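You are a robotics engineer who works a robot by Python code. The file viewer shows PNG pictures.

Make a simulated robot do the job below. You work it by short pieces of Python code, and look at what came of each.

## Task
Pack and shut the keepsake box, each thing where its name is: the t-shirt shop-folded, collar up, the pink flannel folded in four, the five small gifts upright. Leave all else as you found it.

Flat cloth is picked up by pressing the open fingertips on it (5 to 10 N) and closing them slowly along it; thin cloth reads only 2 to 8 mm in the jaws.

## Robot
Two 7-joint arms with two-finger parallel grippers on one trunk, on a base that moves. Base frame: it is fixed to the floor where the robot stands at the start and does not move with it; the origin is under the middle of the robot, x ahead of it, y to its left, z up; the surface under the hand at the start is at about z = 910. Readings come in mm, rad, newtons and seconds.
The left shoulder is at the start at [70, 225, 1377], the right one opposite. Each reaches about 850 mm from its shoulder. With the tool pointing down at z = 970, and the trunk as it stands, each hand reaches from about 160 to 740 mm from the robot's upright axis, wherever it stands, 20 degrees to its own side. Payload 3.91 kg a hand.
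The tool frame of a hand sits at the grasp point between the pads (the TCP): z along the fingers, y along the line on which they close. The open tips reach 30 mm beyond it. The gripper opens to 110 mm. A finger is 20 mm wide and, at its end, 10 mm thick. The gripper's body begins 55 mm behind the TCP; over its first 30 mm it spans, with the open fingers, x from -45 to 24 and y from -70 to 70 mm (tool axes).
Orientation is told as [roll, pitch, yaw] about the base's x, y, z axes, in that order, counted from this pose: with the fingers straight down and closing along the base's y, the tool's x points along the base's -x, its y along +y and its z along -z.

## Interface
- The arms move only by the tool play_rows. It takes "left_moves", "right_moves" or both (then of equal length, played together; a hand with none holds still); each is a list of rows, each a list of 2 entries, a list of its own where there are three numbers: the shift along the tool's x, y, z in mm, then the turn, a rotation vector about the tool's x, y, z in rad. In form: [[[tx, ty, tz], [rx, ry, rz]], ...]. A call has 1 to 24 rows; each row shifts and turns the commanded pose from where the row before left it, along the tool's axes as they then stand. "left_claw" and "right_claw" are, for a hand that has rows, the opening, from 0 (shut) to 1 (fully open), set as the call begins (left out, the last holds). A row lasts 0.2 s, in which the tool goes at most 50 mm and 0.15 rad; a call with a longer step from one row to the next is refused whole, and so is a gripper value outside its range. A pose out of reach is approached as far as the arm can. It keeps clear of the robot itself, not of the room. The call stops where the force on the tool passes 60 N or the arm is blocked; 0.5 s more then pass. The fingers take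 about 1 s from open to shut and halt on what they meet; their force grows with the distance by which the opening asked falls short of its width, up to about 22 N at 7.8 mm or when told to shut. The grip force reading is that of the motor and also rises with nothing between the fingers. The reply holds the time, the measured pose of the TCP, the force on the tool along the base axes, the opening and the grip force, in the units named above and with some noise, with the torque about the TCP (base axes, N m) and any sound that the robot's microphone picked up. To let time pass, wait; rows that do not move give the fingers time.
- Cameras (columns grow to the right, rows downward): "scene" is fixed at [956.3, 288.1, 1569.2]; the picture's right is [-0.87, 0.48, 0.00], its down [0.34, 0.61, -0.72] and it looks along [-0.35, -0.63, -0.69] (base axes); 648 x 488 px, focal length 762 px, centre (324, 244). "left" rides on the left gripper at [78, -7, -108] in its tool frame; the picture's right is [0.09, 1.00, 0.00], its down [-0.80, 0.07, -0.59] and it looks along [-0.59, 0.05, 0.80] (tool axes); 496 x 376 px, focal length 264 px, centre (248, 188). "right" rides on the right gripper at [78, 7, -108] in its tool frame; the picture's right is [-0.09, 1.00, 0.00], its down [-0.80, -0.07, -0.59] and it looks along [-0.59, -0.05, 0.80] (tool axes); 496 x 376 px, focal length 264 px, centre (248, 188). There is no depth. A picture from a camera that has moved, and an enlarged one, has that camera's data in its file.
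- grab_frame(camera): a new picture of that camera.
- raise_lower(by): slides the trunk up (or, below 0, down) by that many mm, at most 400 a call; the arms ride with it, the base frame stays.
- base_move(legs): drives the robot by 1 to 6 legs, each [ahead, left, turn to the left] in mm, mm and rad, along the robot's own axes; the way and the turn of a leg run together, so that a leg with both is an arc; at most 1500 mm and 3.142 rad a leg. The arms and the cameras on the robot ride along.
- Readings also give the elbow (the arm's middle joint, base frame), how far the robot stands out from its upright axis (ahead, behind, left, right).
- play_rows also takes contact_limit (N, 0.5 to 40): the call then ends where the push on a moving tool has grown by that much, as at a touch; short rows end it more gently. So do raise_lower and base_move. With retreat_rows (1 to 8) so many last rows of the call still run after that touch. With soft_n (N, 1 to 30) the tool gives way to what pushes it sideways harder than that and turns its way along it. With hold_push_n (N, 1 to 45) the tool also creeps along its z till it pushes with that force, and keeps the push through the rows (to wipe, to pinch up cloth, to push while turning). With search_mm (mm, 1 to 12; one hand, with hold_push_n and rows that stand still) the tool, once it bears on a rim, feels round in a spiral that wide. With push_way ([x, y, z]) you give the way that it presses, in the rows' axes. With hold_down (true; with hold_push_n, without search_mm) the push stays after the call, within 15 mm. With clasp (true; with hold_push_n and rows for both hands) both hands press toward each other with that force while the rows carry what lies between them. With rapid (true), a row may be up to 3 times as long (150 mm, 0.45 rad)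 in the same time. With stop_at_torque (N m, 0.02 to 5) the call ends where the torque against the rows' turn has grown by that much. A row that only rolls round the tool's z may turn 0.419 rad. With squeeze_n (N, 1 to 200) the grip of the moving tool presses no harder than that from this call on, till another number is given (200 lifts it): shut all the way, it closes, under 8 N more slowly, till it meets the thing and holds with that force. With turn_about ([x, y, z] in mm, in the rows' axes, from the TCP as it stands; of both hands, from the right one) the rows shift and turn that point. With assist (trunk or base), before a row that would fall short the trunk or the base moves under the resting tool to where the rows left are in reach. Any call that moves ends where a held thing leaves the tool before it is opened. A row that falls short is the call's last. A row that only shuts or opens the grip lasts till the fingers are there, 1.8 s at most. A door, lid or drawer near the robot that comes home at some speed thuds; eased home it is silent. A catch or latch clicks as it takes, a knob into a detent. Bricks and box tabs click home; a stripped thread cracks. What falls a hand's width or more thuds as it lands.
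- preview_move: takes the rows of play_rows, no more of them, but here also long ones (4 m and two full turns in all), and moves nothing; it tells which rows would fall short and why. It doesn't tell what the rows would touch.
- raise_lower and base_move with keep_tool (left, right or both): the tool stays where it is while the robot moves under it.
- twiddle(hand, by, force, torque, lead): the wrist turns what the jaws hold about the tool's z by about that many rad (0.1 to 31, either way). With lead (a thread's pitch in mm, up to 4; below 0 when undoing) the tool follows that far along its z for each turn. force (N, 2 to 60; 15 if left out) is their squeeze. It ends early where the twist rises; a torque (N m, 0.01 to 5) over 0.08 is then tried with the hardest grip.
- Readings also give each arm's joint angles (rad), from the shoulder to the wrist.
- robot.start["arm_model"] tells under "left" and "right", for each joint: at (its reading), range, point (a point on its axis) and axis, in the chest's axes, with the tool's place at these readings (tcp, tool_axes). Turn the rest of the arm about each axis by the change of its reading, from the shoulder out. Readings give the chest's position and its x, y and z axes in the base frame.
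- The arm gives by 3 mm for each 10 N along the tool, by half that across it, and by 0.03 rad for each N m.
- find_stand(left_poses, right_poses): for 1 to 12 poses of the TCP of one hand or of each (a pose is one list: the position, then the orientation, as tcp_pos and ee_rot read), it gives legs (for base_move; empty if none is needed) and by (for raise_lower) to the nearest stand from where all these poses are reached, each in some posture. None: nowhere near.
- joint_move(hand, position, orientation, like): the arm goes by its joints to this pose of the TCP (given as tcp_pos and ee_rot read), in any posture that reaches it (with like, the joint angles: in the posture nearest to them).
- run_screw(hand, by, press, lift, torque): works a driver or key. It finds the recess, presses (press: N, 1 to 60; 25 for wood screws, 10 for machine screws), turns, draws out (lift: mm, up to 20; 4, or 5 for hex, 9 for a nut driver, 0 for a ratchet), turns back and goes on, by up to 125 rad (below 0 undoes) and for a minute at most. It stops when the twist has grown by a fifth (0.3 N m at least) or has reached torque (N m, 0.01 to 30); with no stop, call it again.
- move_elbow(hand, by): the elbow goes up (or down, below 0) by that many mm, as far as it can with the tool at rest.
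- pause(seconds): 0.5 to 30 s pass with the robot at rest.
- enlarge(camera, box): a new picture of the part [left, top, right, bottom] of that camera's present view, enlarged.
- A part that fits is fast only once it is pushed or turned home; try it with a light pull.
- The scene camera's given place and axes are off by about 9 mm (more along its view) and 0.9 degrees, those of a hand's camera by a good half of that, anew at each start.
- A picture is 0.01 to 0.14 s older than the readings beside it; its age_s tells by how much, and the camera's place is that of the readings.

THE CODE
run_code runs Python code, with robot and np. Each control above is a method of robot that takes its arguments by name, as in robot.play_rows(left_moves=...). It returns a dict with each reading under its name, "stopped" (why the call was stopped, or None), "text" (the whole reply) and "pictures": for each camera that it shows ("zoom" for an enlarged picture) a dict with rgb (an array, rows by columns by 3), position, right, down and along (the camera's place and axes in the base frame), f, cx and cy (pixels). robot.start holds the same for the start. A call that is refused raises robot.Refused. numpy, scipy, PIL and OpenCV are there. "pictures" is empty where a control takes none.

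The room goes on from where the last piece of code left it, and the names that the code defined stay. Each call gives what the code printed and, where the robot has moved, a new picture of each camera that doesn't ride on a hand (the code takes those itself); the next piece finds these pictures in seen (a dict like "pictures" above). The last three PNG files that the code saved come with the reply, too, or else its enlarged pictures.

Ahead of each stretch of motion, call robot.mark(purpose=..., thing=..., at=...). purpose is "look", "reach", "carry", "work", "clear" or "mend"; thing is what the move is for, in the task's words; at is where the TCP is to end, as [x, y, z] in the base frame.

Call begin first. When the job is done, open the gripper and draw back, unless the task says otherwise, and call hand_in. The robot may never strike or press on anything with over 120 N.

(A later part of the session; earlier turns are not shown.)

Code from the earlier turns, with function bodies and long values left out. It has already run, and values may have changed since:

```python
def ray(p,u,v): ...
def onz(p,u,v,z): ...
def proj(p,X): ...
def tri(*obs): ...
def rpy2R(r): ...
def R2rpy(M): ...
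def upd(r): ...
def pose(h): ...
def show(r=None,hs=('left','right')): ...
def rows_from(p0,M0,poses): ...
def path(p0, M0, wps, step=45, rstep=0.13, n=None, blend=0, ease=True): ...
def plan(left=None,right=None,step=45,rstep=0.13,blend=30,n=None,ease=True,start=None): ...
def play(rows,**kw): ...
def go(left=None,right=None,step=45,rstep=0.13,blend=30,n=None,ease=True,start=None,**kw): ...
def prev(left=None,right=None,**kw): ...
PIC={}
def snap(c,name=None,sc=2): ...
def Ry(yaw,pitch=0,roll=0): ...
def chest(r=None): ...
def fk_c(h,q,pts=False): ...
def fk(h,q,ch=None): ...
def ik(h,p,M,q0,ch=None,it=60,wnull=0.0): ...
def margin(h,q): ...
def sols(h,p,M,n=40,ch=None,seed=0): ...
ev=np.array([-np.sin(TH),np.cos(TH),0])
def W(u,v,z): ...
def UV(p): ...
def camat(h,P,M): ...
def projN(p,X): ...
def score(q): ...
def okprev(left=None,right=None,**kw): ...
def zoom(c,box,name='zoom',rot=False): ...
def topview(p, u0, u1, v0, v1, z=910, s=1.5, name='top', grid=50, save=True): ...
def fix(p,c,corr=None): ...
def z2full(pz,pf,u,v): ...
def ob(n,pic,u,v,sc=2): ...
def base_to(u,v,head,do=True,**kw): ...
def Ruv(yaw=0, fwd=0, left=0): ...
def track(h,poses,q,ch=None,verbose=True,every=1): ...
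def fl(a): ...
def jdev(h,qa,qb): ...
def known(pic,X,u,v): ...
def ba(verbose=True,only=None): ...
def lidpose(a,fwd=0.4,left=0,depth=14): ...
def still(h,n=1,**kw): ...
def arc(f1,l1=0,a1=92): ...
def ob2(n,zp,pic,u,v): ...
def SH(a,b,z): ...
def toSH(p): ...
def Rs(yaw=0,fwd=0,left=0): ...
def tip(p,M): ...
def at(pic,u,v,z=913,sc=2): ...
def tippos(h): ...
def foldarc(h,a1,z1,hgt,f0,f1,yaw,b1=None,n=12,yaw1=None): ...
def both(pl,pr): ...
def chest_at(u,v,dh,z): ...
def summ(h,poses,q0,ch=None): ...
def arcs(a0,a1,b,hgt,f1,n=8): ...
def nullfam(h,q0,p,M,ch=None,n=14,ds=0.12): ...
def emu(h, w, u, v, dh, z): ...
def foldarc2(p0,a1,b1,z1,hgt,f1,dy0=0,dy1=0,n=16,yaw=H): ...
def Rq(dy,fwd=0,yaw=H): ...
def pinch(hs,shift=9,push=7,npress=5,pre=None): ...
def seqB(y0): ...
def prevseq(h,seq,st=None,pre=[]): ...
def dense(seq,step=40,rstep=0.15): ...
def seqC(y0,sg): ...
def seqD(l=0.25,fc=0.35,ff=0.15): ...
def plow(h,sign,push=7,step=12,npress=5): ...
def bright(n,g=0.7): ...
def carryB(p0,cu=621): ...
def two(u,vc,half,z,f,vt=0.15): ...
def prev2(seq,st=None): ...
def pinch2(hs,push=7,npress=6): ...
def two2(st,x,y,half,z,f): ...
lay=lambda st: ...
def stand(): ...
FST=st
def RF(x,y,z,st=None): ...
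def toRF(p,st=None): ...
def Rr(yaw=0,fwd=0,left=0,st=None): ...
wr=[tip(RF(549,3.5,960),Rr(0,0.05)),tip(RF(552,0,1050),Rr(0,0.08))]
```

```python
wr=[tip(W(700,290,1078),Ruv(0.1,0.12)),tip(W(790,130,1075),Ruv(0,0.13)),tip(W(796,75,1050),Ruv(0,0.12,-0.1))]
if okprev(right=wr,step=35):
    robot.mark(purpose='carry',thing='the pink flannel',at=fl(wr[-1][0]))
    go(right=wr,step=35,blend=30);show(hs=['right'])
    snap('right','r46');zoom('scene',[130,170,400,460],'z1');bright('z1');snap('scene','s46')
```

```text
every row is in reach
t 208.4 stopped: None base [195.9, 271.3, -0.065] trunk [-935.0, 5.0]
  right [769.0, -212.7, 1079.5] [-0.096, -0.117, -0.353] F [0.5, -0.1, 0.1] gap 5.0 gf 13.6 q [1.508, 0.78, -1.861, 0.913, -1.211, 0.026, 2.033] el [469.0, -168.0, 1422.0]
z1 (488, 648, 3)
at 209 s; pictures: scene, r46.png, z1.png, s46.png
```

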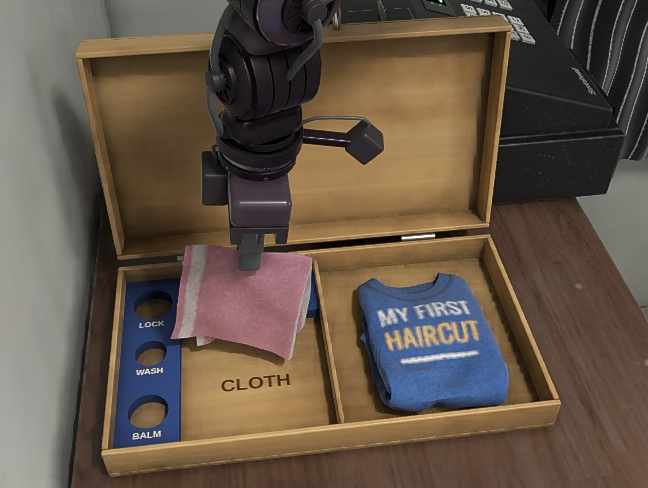

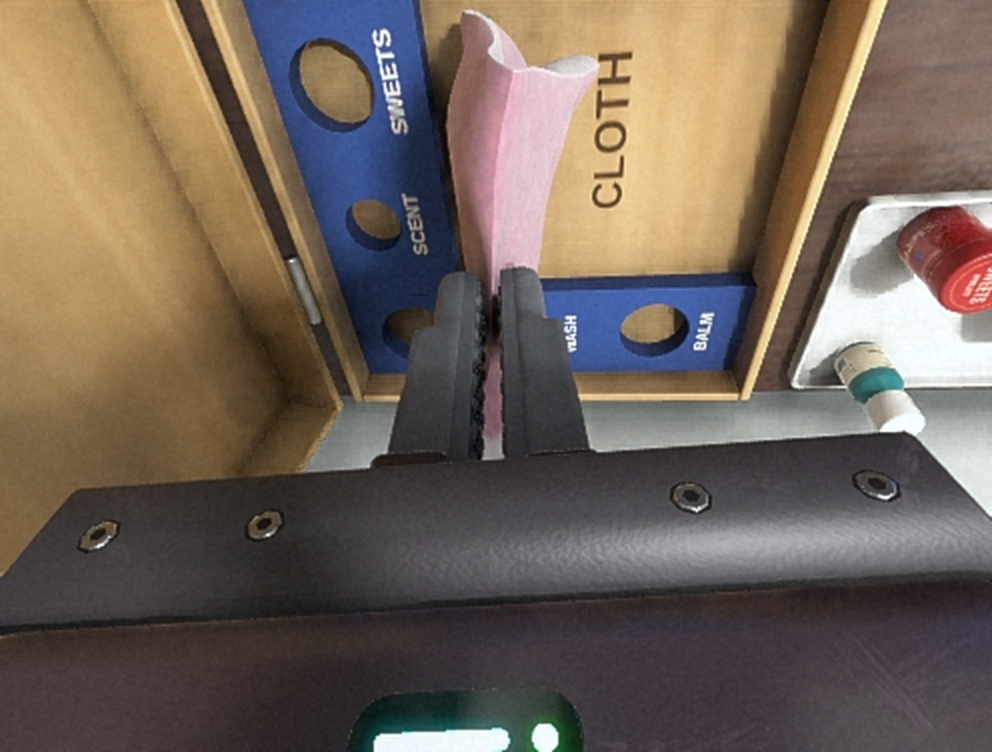

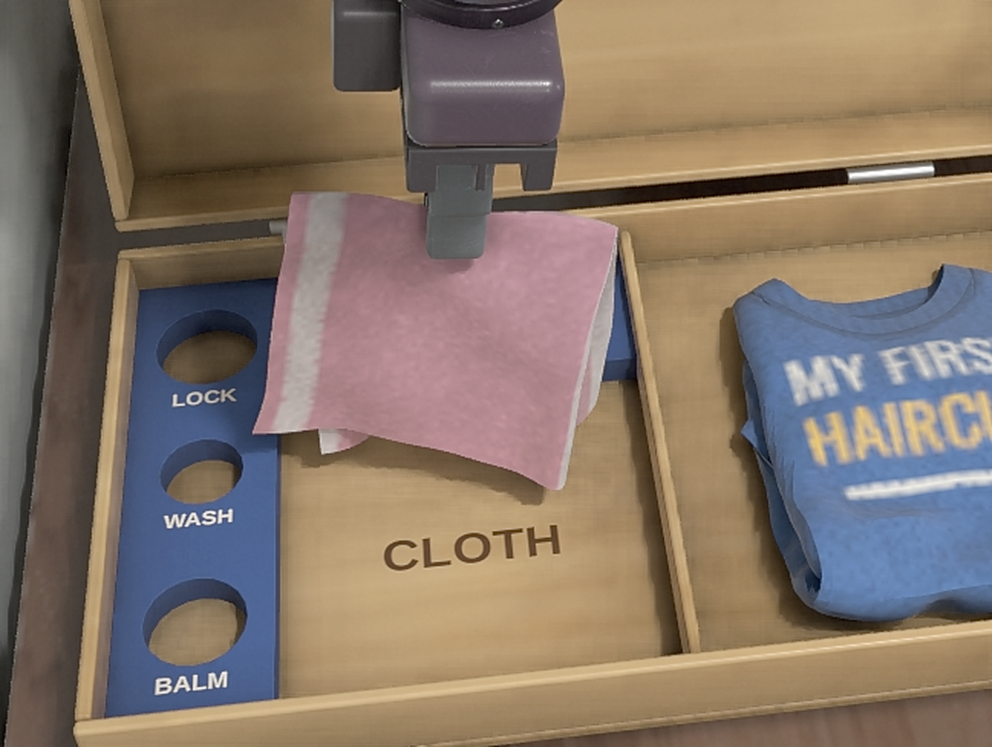

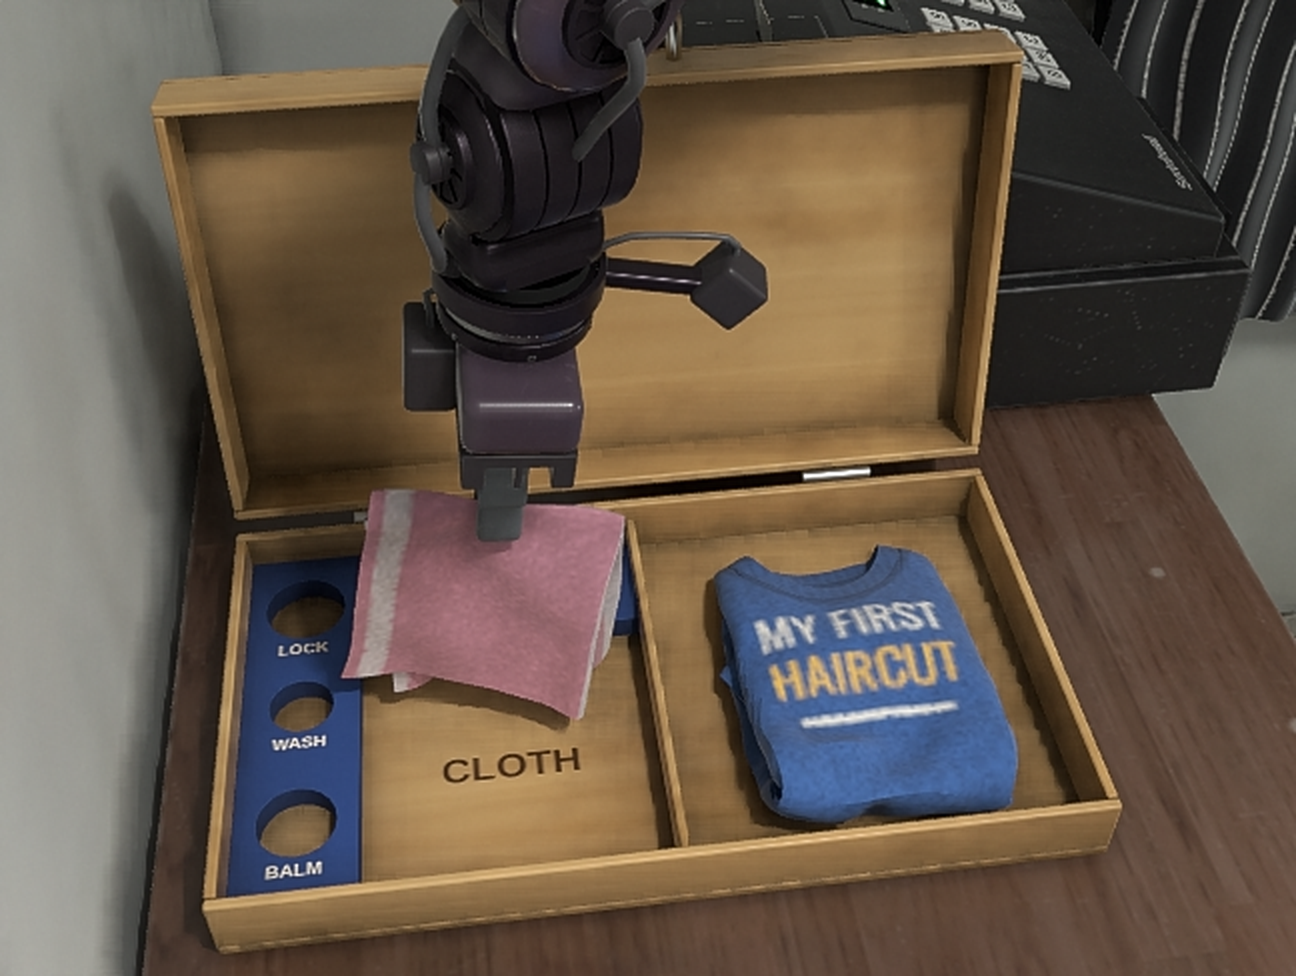

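```python
Fs=fix(PIC['s46'],'scene');Fr=fix(PIC['r46'],'right')
for a,b in [((625,515),(510,70)),((578,718),(593,60)),((598,660),(470,12))]:
    Y,e=tri((Fs,a[0]/2,a[1]/2),(Fr,b[0]/2,b[1]/2));print(UV(Y),e)
def onv(p,u,v,vv):
    o,d=ray(p,u,v);return UV(o+d*(vv-o@ev)/(d@ev))
print('tip',UV(tippos('right')))
for q in [(371,490),(625,515),(343,677),(394,691),(578,718)]: print(q,[onv(Fs,q[0]/2,q[1]/2,vv) for vv in (76,90)])
for zt in (1340,1280):
  for f,l in [(0,-0.45),(0.03,-0.4),(0,-0.35)]:
    nxt=[tip(W(796,75,1050),Ruv(0,.12,-0.1)),tip(W(798,62,1020),Ruv(0,0,-0.15)),tip(W(798,120,975),Ruv(0,f,l*0.75)),tip(W(798,162,928),Ruv(0,f,l))]
    print(zt,f,l,prevseq('right',nxt,FST[:3]+(zt,))[:130])
```

```text
[ 737.8   85.  1054.1] [array([-0.1, -0.1]), array([ 0.1, -0.5])]
[765.5 108.4 935. ] [array([0.3, 0.1]), array([-0.1,  0.4])]
[749.5  59.4 920.2] [array([1.2, 0.3]), array([-0.3,  1.8])]
tip [ 797.6   75.4 1049.8]
(371, 490) [array([ 853.3,   76. , 1075.6]), array([ 851.6,   90. , 1088.6])]
(625, 515) [array([ 736.7,   76. , 1045.1]), array([ 738.2,   90. , 1058.9])]
(343, 677) [array([883.4,  76. , 946.9]), array([881. ,  90. , 963.3])]
(394, 691) [array([859.2,  76. , 931.7]), array([857.3,  90. , 948.6])]
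(578, 718) [array([764. ,  76. , 893.7]), array([764.7,  90. , 911.6])]
1340 0 -0.45 right hand would fall short: row 4 (row 4: joint 3 at its end (1 is at the shoulder); short by 33.0 mm and 0.052 rad; another post
1340 0.03 -0.4 every row is in reach
1340 0 -0.35 right hand would fall short: row 4 (row 4: joint 3 at its end (1 is at the shoulder); short by 9.0 mm and 0.017 rad; another postu
1280 0 -0.45 right hand would fall short: row 4 (row 4: joint 3 at its end (1 is at the shoulder); short by 11.0 mm and 0.017 rad; another post
1280 0.03 -0.4 every row is in reach
1280 0 -0.35 every row is in reach
at 210 s; pictures: scene
```

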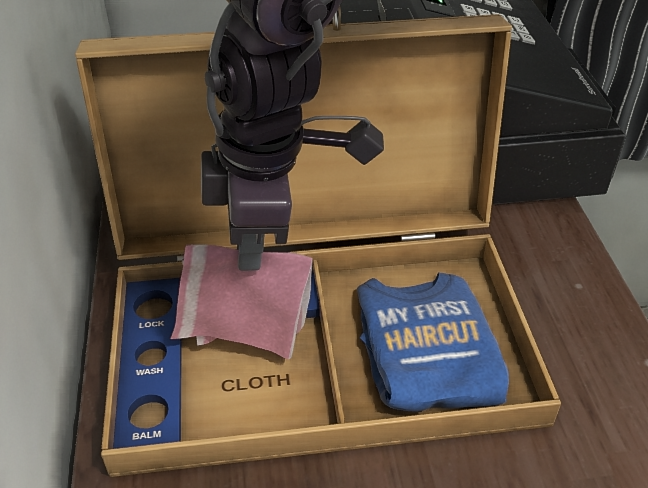

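```python
L1=[tip(W(796,66,1042),Ruv(0,-0.05,-0.22)),tip(W(796,56,1024),Ruv(0,-0.1,-0.3))]
L2=[tip(W(797,95,1008),Ruv(-0.04,-0.07,-0.33)),tip(W(798,135,980),Ruv(-0.09,-0.02,-0.36)),tip(W(799,160,946),Ruv(-0.14,0.03,-0.39)),tip(W(799,163,929),Ruv(-0.16,0.05,-0.4))]
t=prevseq('right',[pose('right')]+L1+L2,FST[:3]+(1335,));print(t)
if 'short' not in t:
    robot.mark(purpose='carry',thing='the pink flannel',at=fl(L2[-1][0]))
    r=upd(robot.raise_lower(by=-105,keep_tool='both'));show()
    if okprev(right=L1,step=14,rstep=0.08):
        go(right=L1,step=14,rstep=0.08,blend=8);show(hs=['right'])
        snap('right','r47');zoom('scene',[130,200,400,460],'z1');bright('z1')
```

```text
right hand would fall short: row 3 (row 3: joint 3, 5 at its end (1 is at the shoulder); short by 5.0 mm and 0.017 rad; another posture of the arm reaches the last pose; with assist the robot looks for a place from which the rows are in reach)
at 210 s; pictures: scene
```

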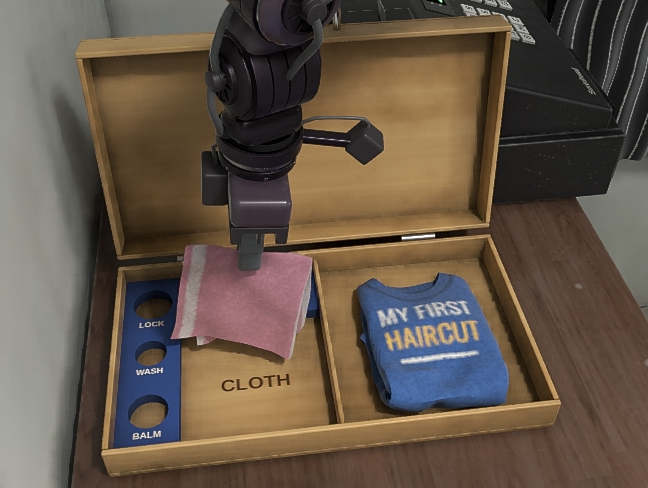

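```python
L1=[tip(W(794,66,1042),Ruv(0,0.0,-0.22)),tip(W(792,56,1026),Ruv(0,-0.04,-0.3))]
L2=[tip(W(794,95,1008),Ruv(-0.05,-0.02,-0.33)),tip(W(797,135,980),Ruv(-0.11,0.02,-0.36)),tip(W(799,160,946),Ruv(-0.16,0.06,-0.39)),tip(W(799,163,929),Ruv(-0.18,0.07,-0.4))]
t=prevseq('right',[pose('right')]+L1+L2,FST[:3]+(1335,));print(t)
if 'short' not in t:
    robot.mark(purpose='carry',thing='the pink flannel',at=fl(L2[-1][0]))
    r=upd(robot.raise_lower(by=-105,keep_tool='both'));show()
    if okprev(right=L1,step=14,rstep=0.08):
        go(right=L1,step=14,rstep=0.08,blend=8);show(hs=['right'])
        snap('right','r47');zoom('scene',[130,200,400,460],'z1');bright('z1')
```

```text
every row is in reach
t 212.2 stopped: None base [195.9, 271.3, -0.065] trunk [-830.0, 110.0]
  left [651.5, 493.6, 1079.5] [0.349, -0.092, -1.637] F [-0.6, 1.2, -0.1] gap 14.5 gf 0.0 q [-0.007, -0.024, 0.086, 2.304, 0.257, -1.963, -1.869] el [303.0, 486.0, 1037.0]
  right [768.5, -212.4, 1080.1] [-0.096, -0.117, -0.353] F [1.3, 0.8, -1.3] gap 5.0 gf 13.2 q [1.724, 0.826, -1.852, 0.997, -1.421, 0.04, 2.035] el [458.1, -178.0, 1365.0]
every row is in reach
t 214.5 stopped: None base [195.9, 271.3, -0.065] trunk [-830.0, 110.0]
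  right [763.0, -224.7, 1053.8] [-0.3, 0.04, -0.382] F [0.9, 1.3, 0.3] gap 4.5 gf 21.8 q [1.705, 0.506, -2.232, 0.635, -1.466, 0.288, 1.981] el [517.0, -105.0, 1359.0]
z1 (488, 648, 3)
at 215 s; pictures: scene, r47.png, z1.png
```

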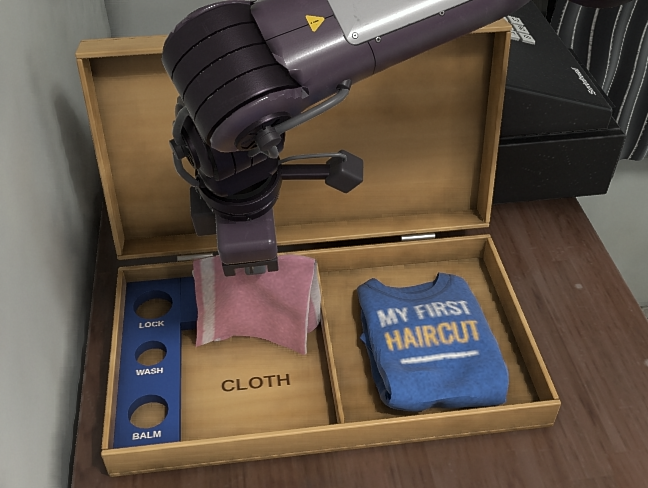

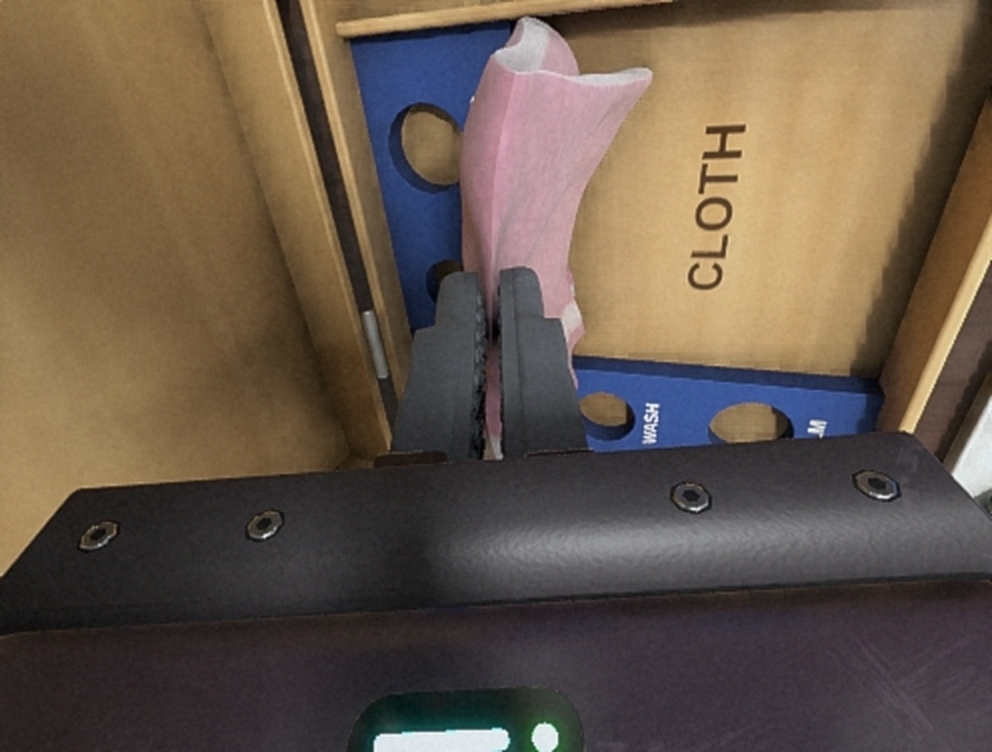

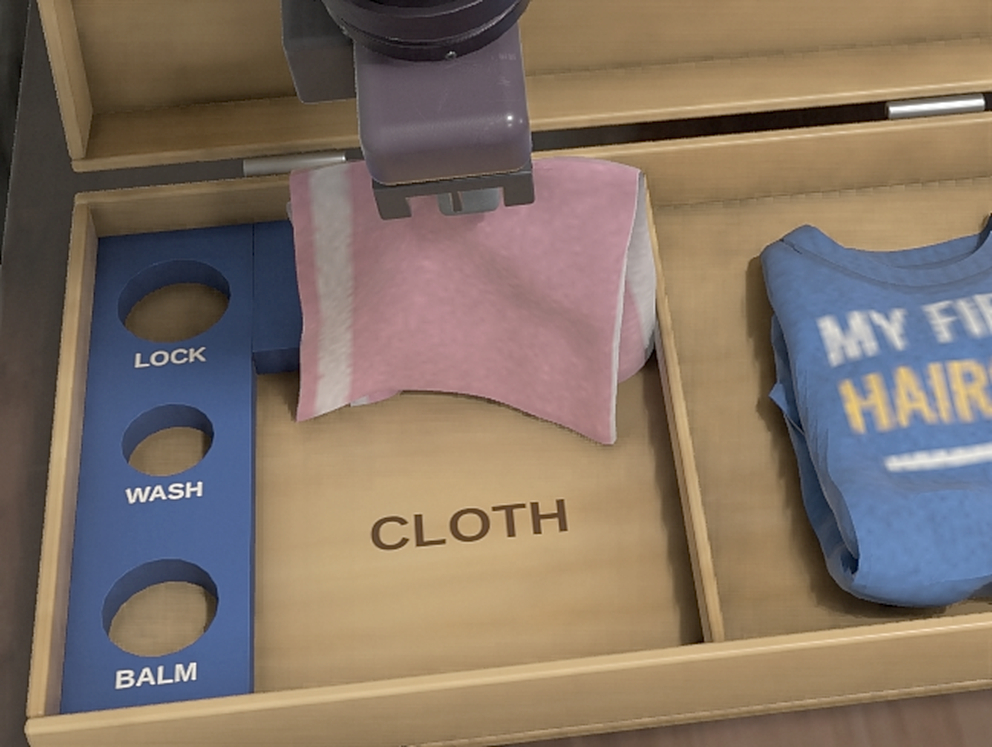

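```python
L2=[tip(W(795,100,1018),Ruv(-0.03,-0.02,-0.33)),tip(W(798,145,996),Ruv(-0.06,0.02,-0.36)),tip(W(800,168,968),Ruv(-0.09,0.05,-0.39)),tip(W(801,166,945),Ruv(-0.11,0.07,-0.4)),tip(W(801,162,930),Ruv(-0.11,0.07,-0.4))]
if okprev(right=L2,step=14,blend=10):
    go(right=L2,step=14,blend=10);show(hs=['right']);print(UV(tippos('right')))
    snap('right','r48');zoom('scene',[130,260,400,480],'z1');bright('z1')
```

```text
every row is in reach
t 218.6 stopped: None base [195.9, 271.3, -0.065] trunk [-830.0, 110.0]
  right [808.4, -125.4, 957.1] [-0.395, -0.112, -0.44] F [0.4, -1.3, 2.1] gap 4.5 gf 22.3 q [1.463, 0.185, -2.271, 0.428, -1.318, 0.222, 2.307] el [548.0, -16.0, 1290.0]
[801.6 162.1 929.6]
z1 (488, 648, 3)
at 219 s; pictures: scene, r48.png, z1.png
```

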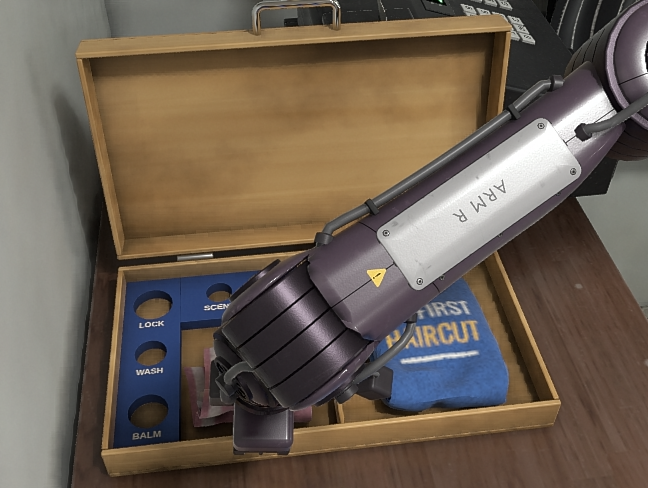

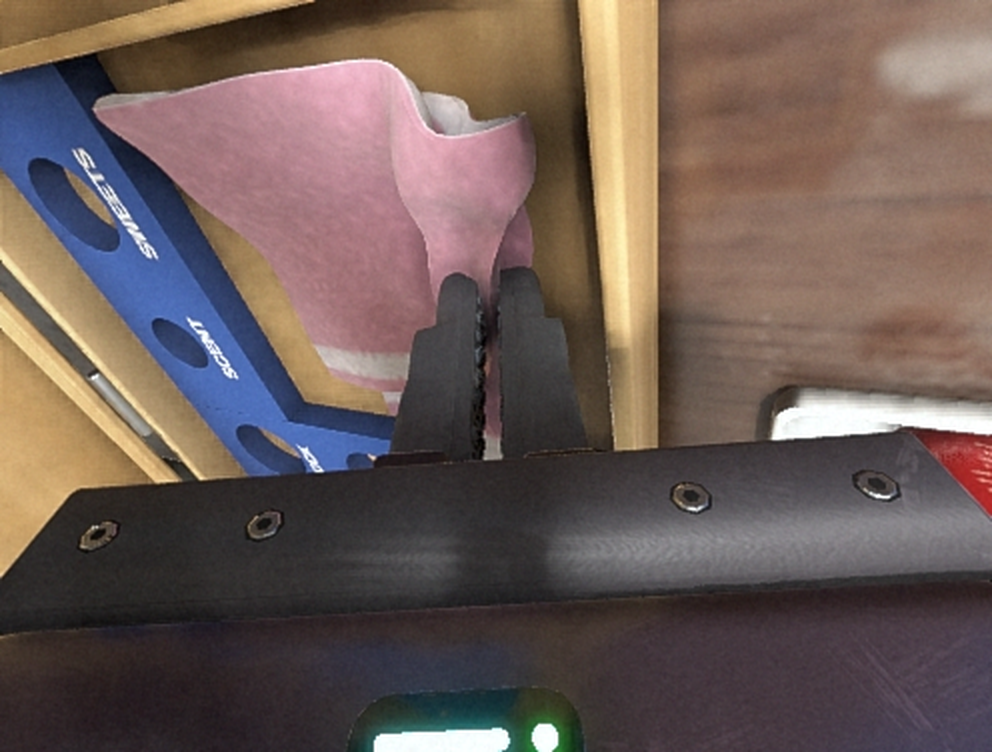

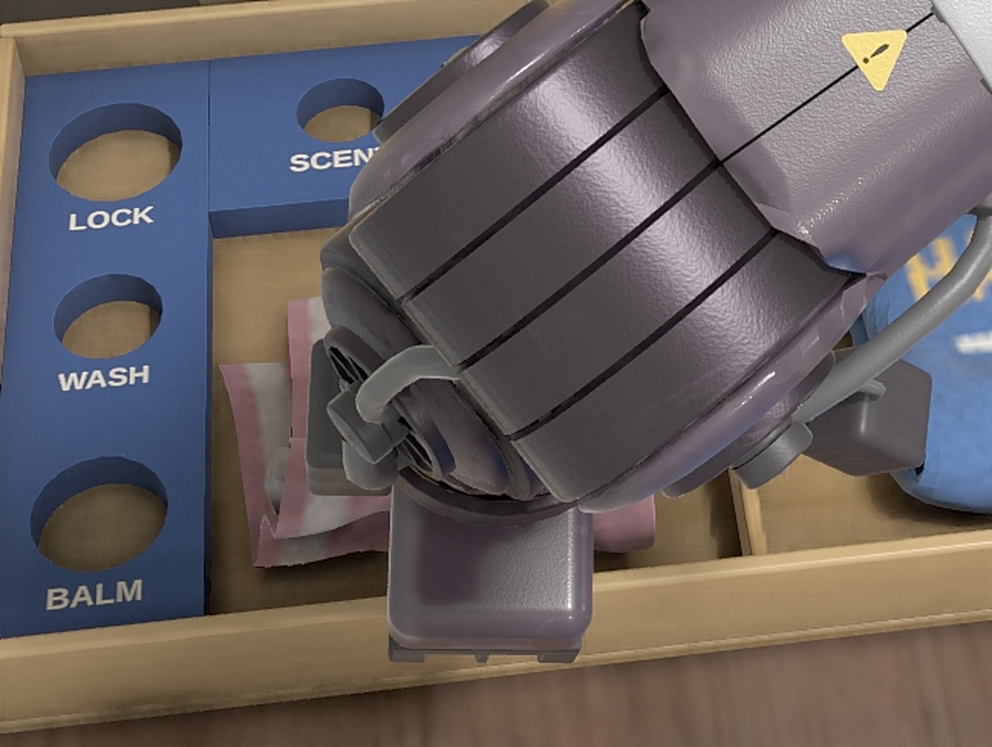

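```python
print('top',[UV(at('r48',*q,z)) for q,z in [((95,105),921),((250,240),920),((320,368),919),((250,72),928),((385,62),940),((528,115),945),((465,100),918)]])
Zs=fix(PIC['z1'],'scene');k=648/992
print('scene',[UV(onz(Zs,u*k,v*k,z)) for u,v,z in [(221,366,916),(255,565,918),(288,302,920),(292,440,928),(275,535,945),(655,545,925),(210,240,915),(640,560,915)]])
```

```text
top [array([739.7,  31.9, 921. ]), array([788. ,  66.6, 920. ]), array([849.8,  65.1, 919. ]), array([736.9, 109.2, 928. ]), array([737.3, 157.3, 940. ]), array([748.2, 187.7, 945. ]), array([751.4, 161.5, 918. ])]
scene [array([874.5,  91. , 916. ]), array([864.2, 165.1, 918. ]), array([853.4,  71.8, 920. ]), array([852.1, 130.3, 928. ]), array([855.6, 174.3, 945. ]), array([750.4, 177.6, 925. ]), array([878.4,  39.1, 915. ]), array([754.6, 175.5, 915. ])]
at 219 s; pictures: none, as the robot has not moved
```

```python
zoom('right',[30,10,290,150],'z2');bright('z2');zoom('right',[170,15,290,150],'z3');bright('z3')
```

```text
z2 (376, 496, 3)
z3 (376, 496, 3)
at 219 s; pictures: z2.png, z3.png
```

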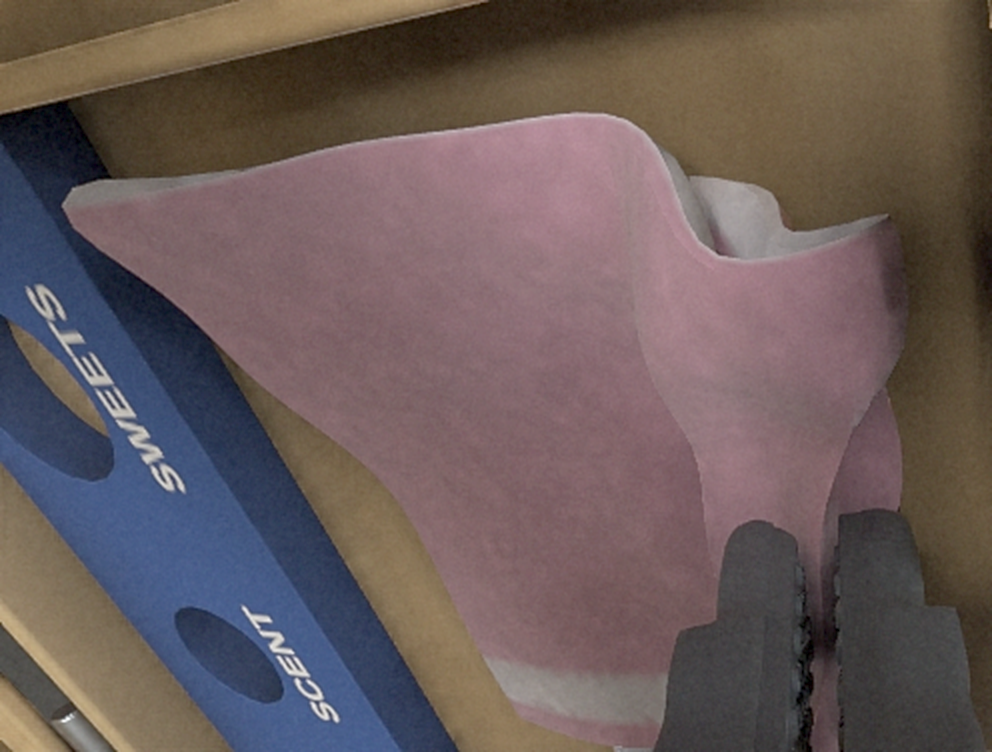

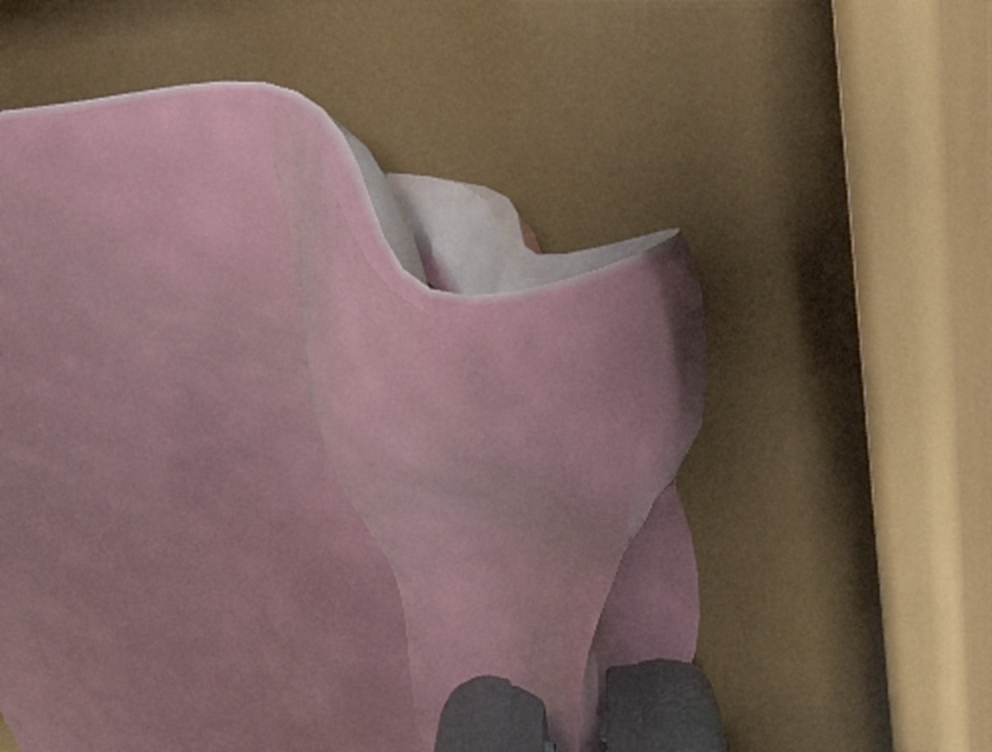

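```python
for f in (-0.04,0.0,0.04):
    w=[tip(W(799,150,985),Ruv(-0.06,0.05,-0.38)),tip(W(796,105,1050),Ruv(0,0.03,-0.32)),tip(W(793,22,1062),Ruv(0,f,-0.3))]
    if okprev(right=w,step=22,blend=15):break
else: w=None
if w:
    robot.mark(purpose='mend',thing='the pink flannel (lay it again)',at=fl(w[-1][0]))
    go(right=w,step=22,blend=15);show(hs=['right']);print(UV(tippos('right')))
    snap('right','r49');snap('scene','s49');zoom('scene',[130,150,400,420],'z1');bright('z1')
```

```text
every row is in reach
t 222.2 stopped: None base [195.9, 271.3, -0.065] trunk [-830.0, 110.0]
  right [752.4, -256.3, 1091.0] [-0.3, 0.04, -0.38] F [0.1, 0.0, 0.6] gap 4.5 gf 22.3 q [1.801, 0.545, -2.342, 0.653, -1.48, 0.367, 1.915] el [507.0, -116.0, 1382.0]
[ 793.    22.7 1062.4]
z1 (488, 648, 3)
at 223 s; pictures: scene, r49.png, s49.png, z1.png
```

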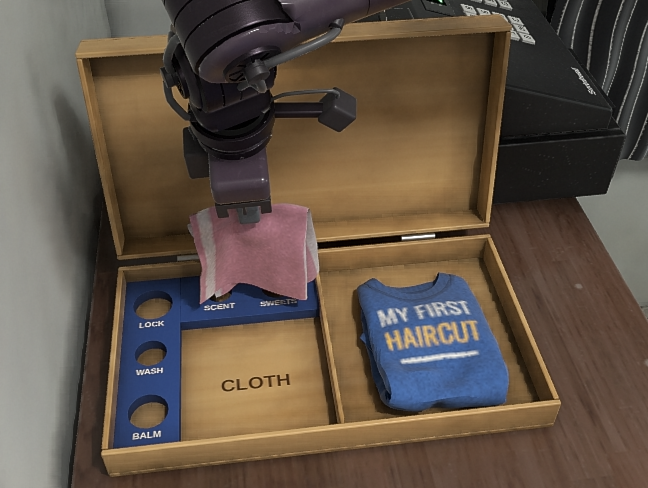

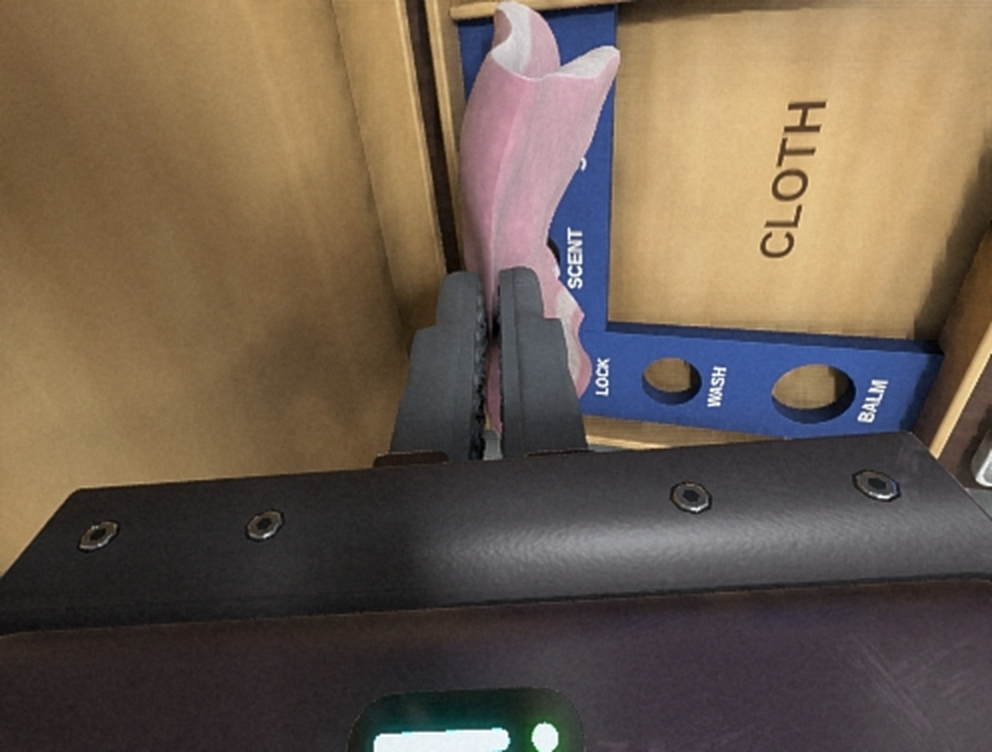

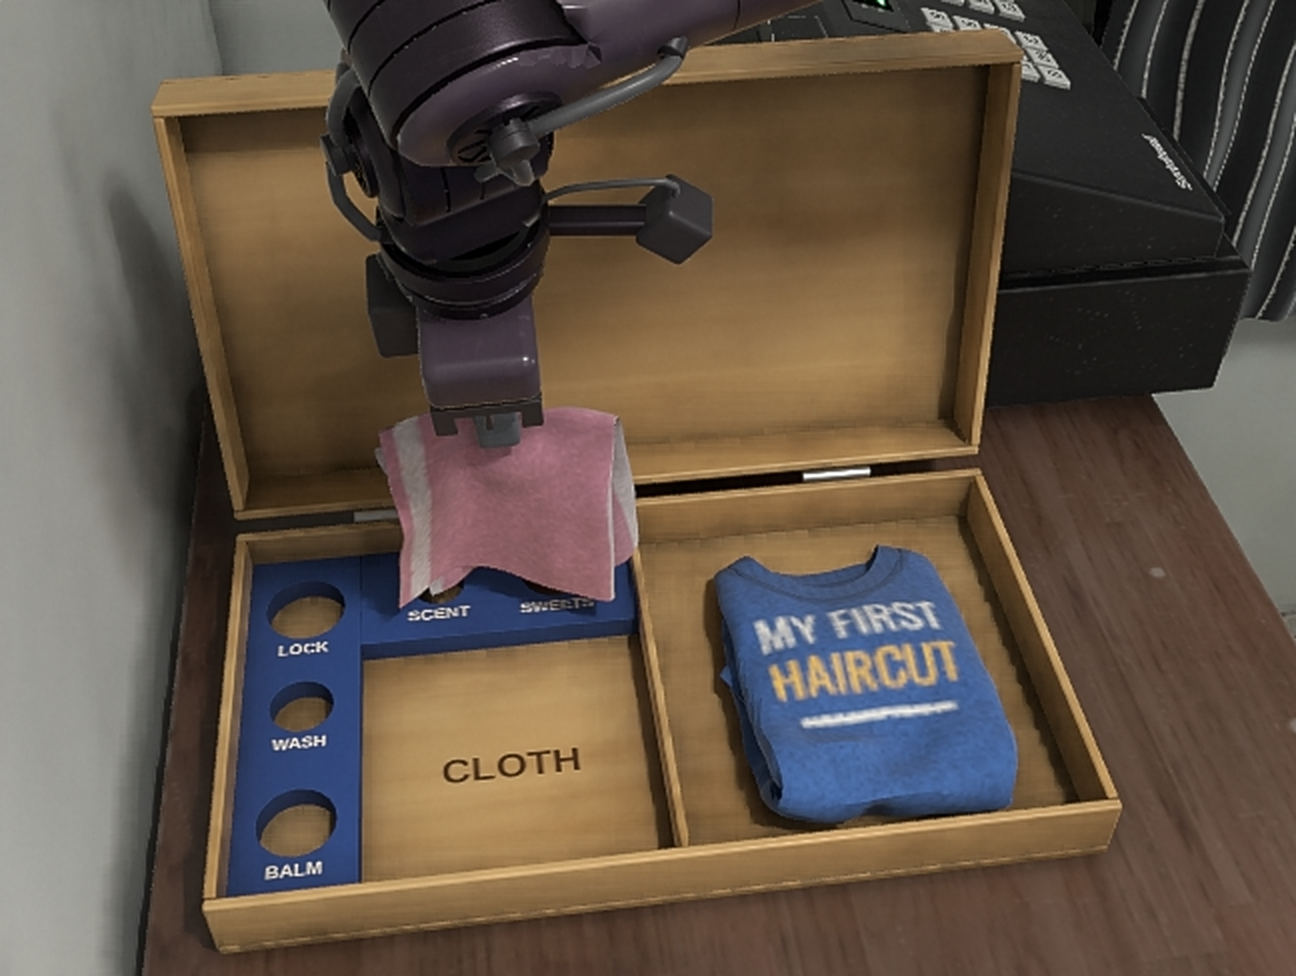

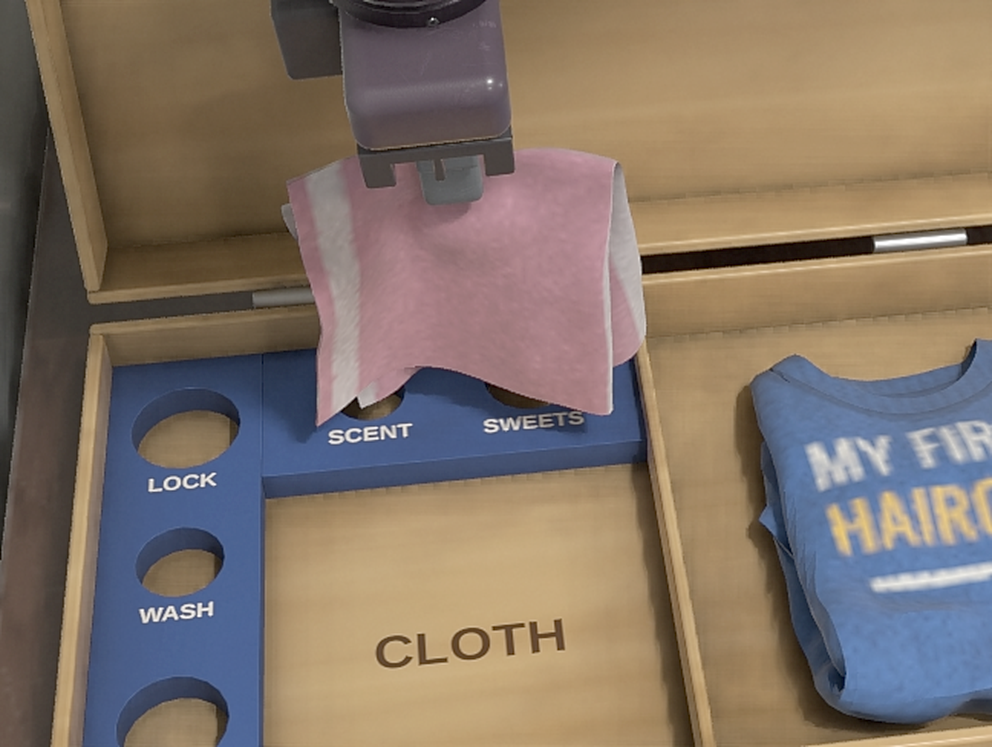

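```python
Fs=fix(PIC['s49'],'scene');Fr=fix(PIC['r49'],'right')
for a,b in [((610,601),(618,50)),((630,558),(512,3)),((400,607),(588,390)),((432,596),(585,318)),((617,416),(535,78))]:
    Y,e=tri((Fs,a[0]/2,a[1]/2),(Fr,b[0]/2,b[1]/2));print(UV(Y),e)
```

```text
[741.5  43.2 949.1] [array([0.4, 0. ]), array([-0.1,  0.6])]
[723.9  -2.9 932.6] [array([1.6, 0. ]), array([-0.1,  2.6])]
[861.6  48.6 984.3] [array([-11.4, -11.3]), array([ 11.2, -14. ])]
[841.   38.2 968. ] [array([-5.7, -4.3]), array([ 4.3, -6.9])]
[ 736.3   42.3 1078.7] [array([-0., -0.]), array([ 0. , -0.2])]
at 223 s; pictures: none, as the robot has not moved
```

```python
P,M=pose('right');print([(proj(Fs,P+M@np.array([x,12,30]))*2).round() for x in (-10,10)])
L2=[tip(W(796,30,1040),Ruv(0,-0.03,-0.3)),tip(W(799,60,1026),Ruv(0,-0.02,-0.32)),tip(W(802,105,1010),Ruv(-0.03,0.0,-0.35)),tip(W(804,142,982),Ruv(-0.06,0.03,-0.38)),tip(W(805,163,952),Ruv(-0.09,0.06,-0.4)),tip(W(805,168,934),Ruv(-0.1,0.07,-0.4))]
okprev(right=L2,step=14,blend=10)
```

```text
[array([480., 448.]), array([521., 443.])]
every row is in reach
at 223 s; pictures: scene
```

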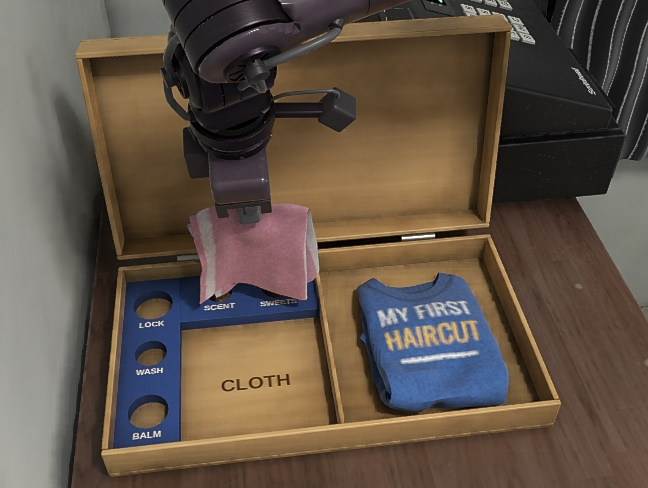

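```python
L2=[tip(W(800,26,1042),Ruv(0,-0.03,-0.3)),tip(W(802,36,1026),Ruv(0,-0.02,-0.31)),tip(W(803,70,1020),Ruv(0,-0.01,-0.33)),tip(W(803,110,1005),Ruv(-0.02,0.0,-0.35)),tip(W(804,146,980),Ruv(-0.05,0.03,-0.38)),tip(W(804,164,953),Ruv(-0.07,0.06,-0.4)),tip(W(804,167,935),Ruv(-0.08,0.07,-0.4))]
if okprev(right=L2,step=14,blend=8):
    robot.mark(purpose='carry',thing='the pink flannel',at=fl(L2[-1][0]))
    go(right=L2,step=14,blend=8);show(hs=['right']);print(UV(tippos('right')))
    snap('right','r50');zoom('scene',[130,260,400,480],'z1');bright('z1')
```

```text
every row is in reach
t 227.0 stopped: None base [195.9, 271.3, -0.065] trunk [-830.0, 110.0]
  right [814.4, -121.2, 962.5] [-0.396, -0.094, -0.412] F [1.6, 0.2, 0.7] gap 4.5 gf 21.7 q [1.454, 0.119, -2.407, 0.347, -1.304, 0.372, 2.288] el [550.0, 2.0, 1285.0]
[805.6 168.2 934.9]
z1 (488, 648, 3)
at 227 s; pictures: scene, r50.png, z1.png
```

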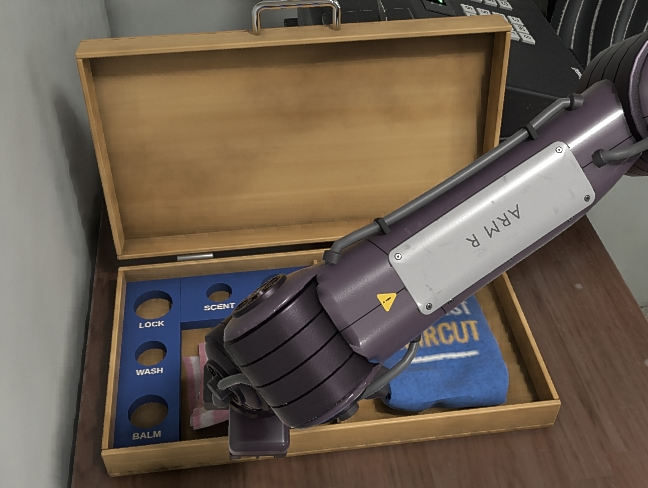

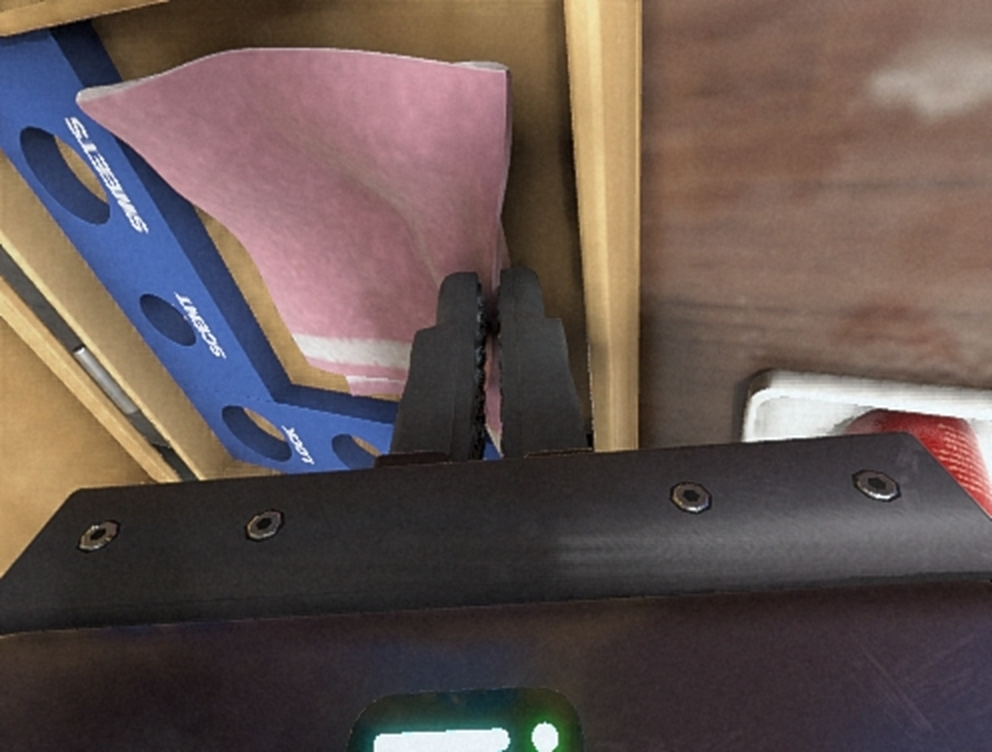

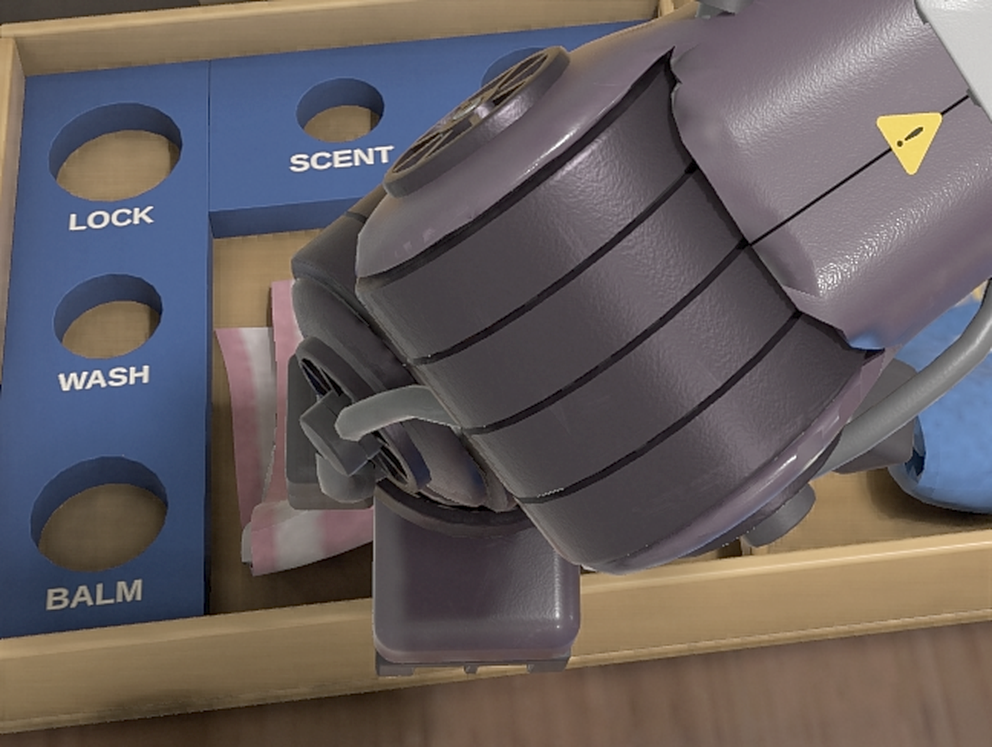

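```python
e=tip(W(800,171,933),Ruv(-0.2,0.07,-0.4))
P,M=e
pr=[(P-M[:,2]*d+W(0,dv,0),M) for d,dv in [(1,0),(3,0),(7,0),(14,1),(24,3),(40,6)]]
pr+=path(*pr[-1],[tip(W(790,250,1060),Ruv(0,0.25,-0.15))],n=5)
p0=path(*pose('right'),[e],n=3)
t=robot.preview_move(**both(None,p0+pr))['text'];print(t)
if 'short' not in t:
    play(both(None,p0))
    robot.mark(purpose='clear',thing='the pink flannel',at=fl(pr[-1][0]))
    play(both(None,pr),right_claw=0.13);show(hs=['right'])
    snap('right','r51');snap('scene','s51');zoom('scene',[130,260,400,480],'z1');bright('z1')
```

```text
every row is in reach
t 232.2 stopped: None base [195.9, 271.3, -0.065] trunk [-830.0, 110.0]
  right [820.8, -43.9, 1088.0] [-0.15, -0.253, -0.33] F [1.1, -1.3, 1.3] gap 14.2 gf 0.0 q [1.822, 0.51, -2.016, 1.171, -1.325, 0.031, 2.51] el [512.0, -104.0, 1394.0]
z1 (488, 648, 3)
at 232 s; pictures: scene, r51.png, s51.png, z1.png
```

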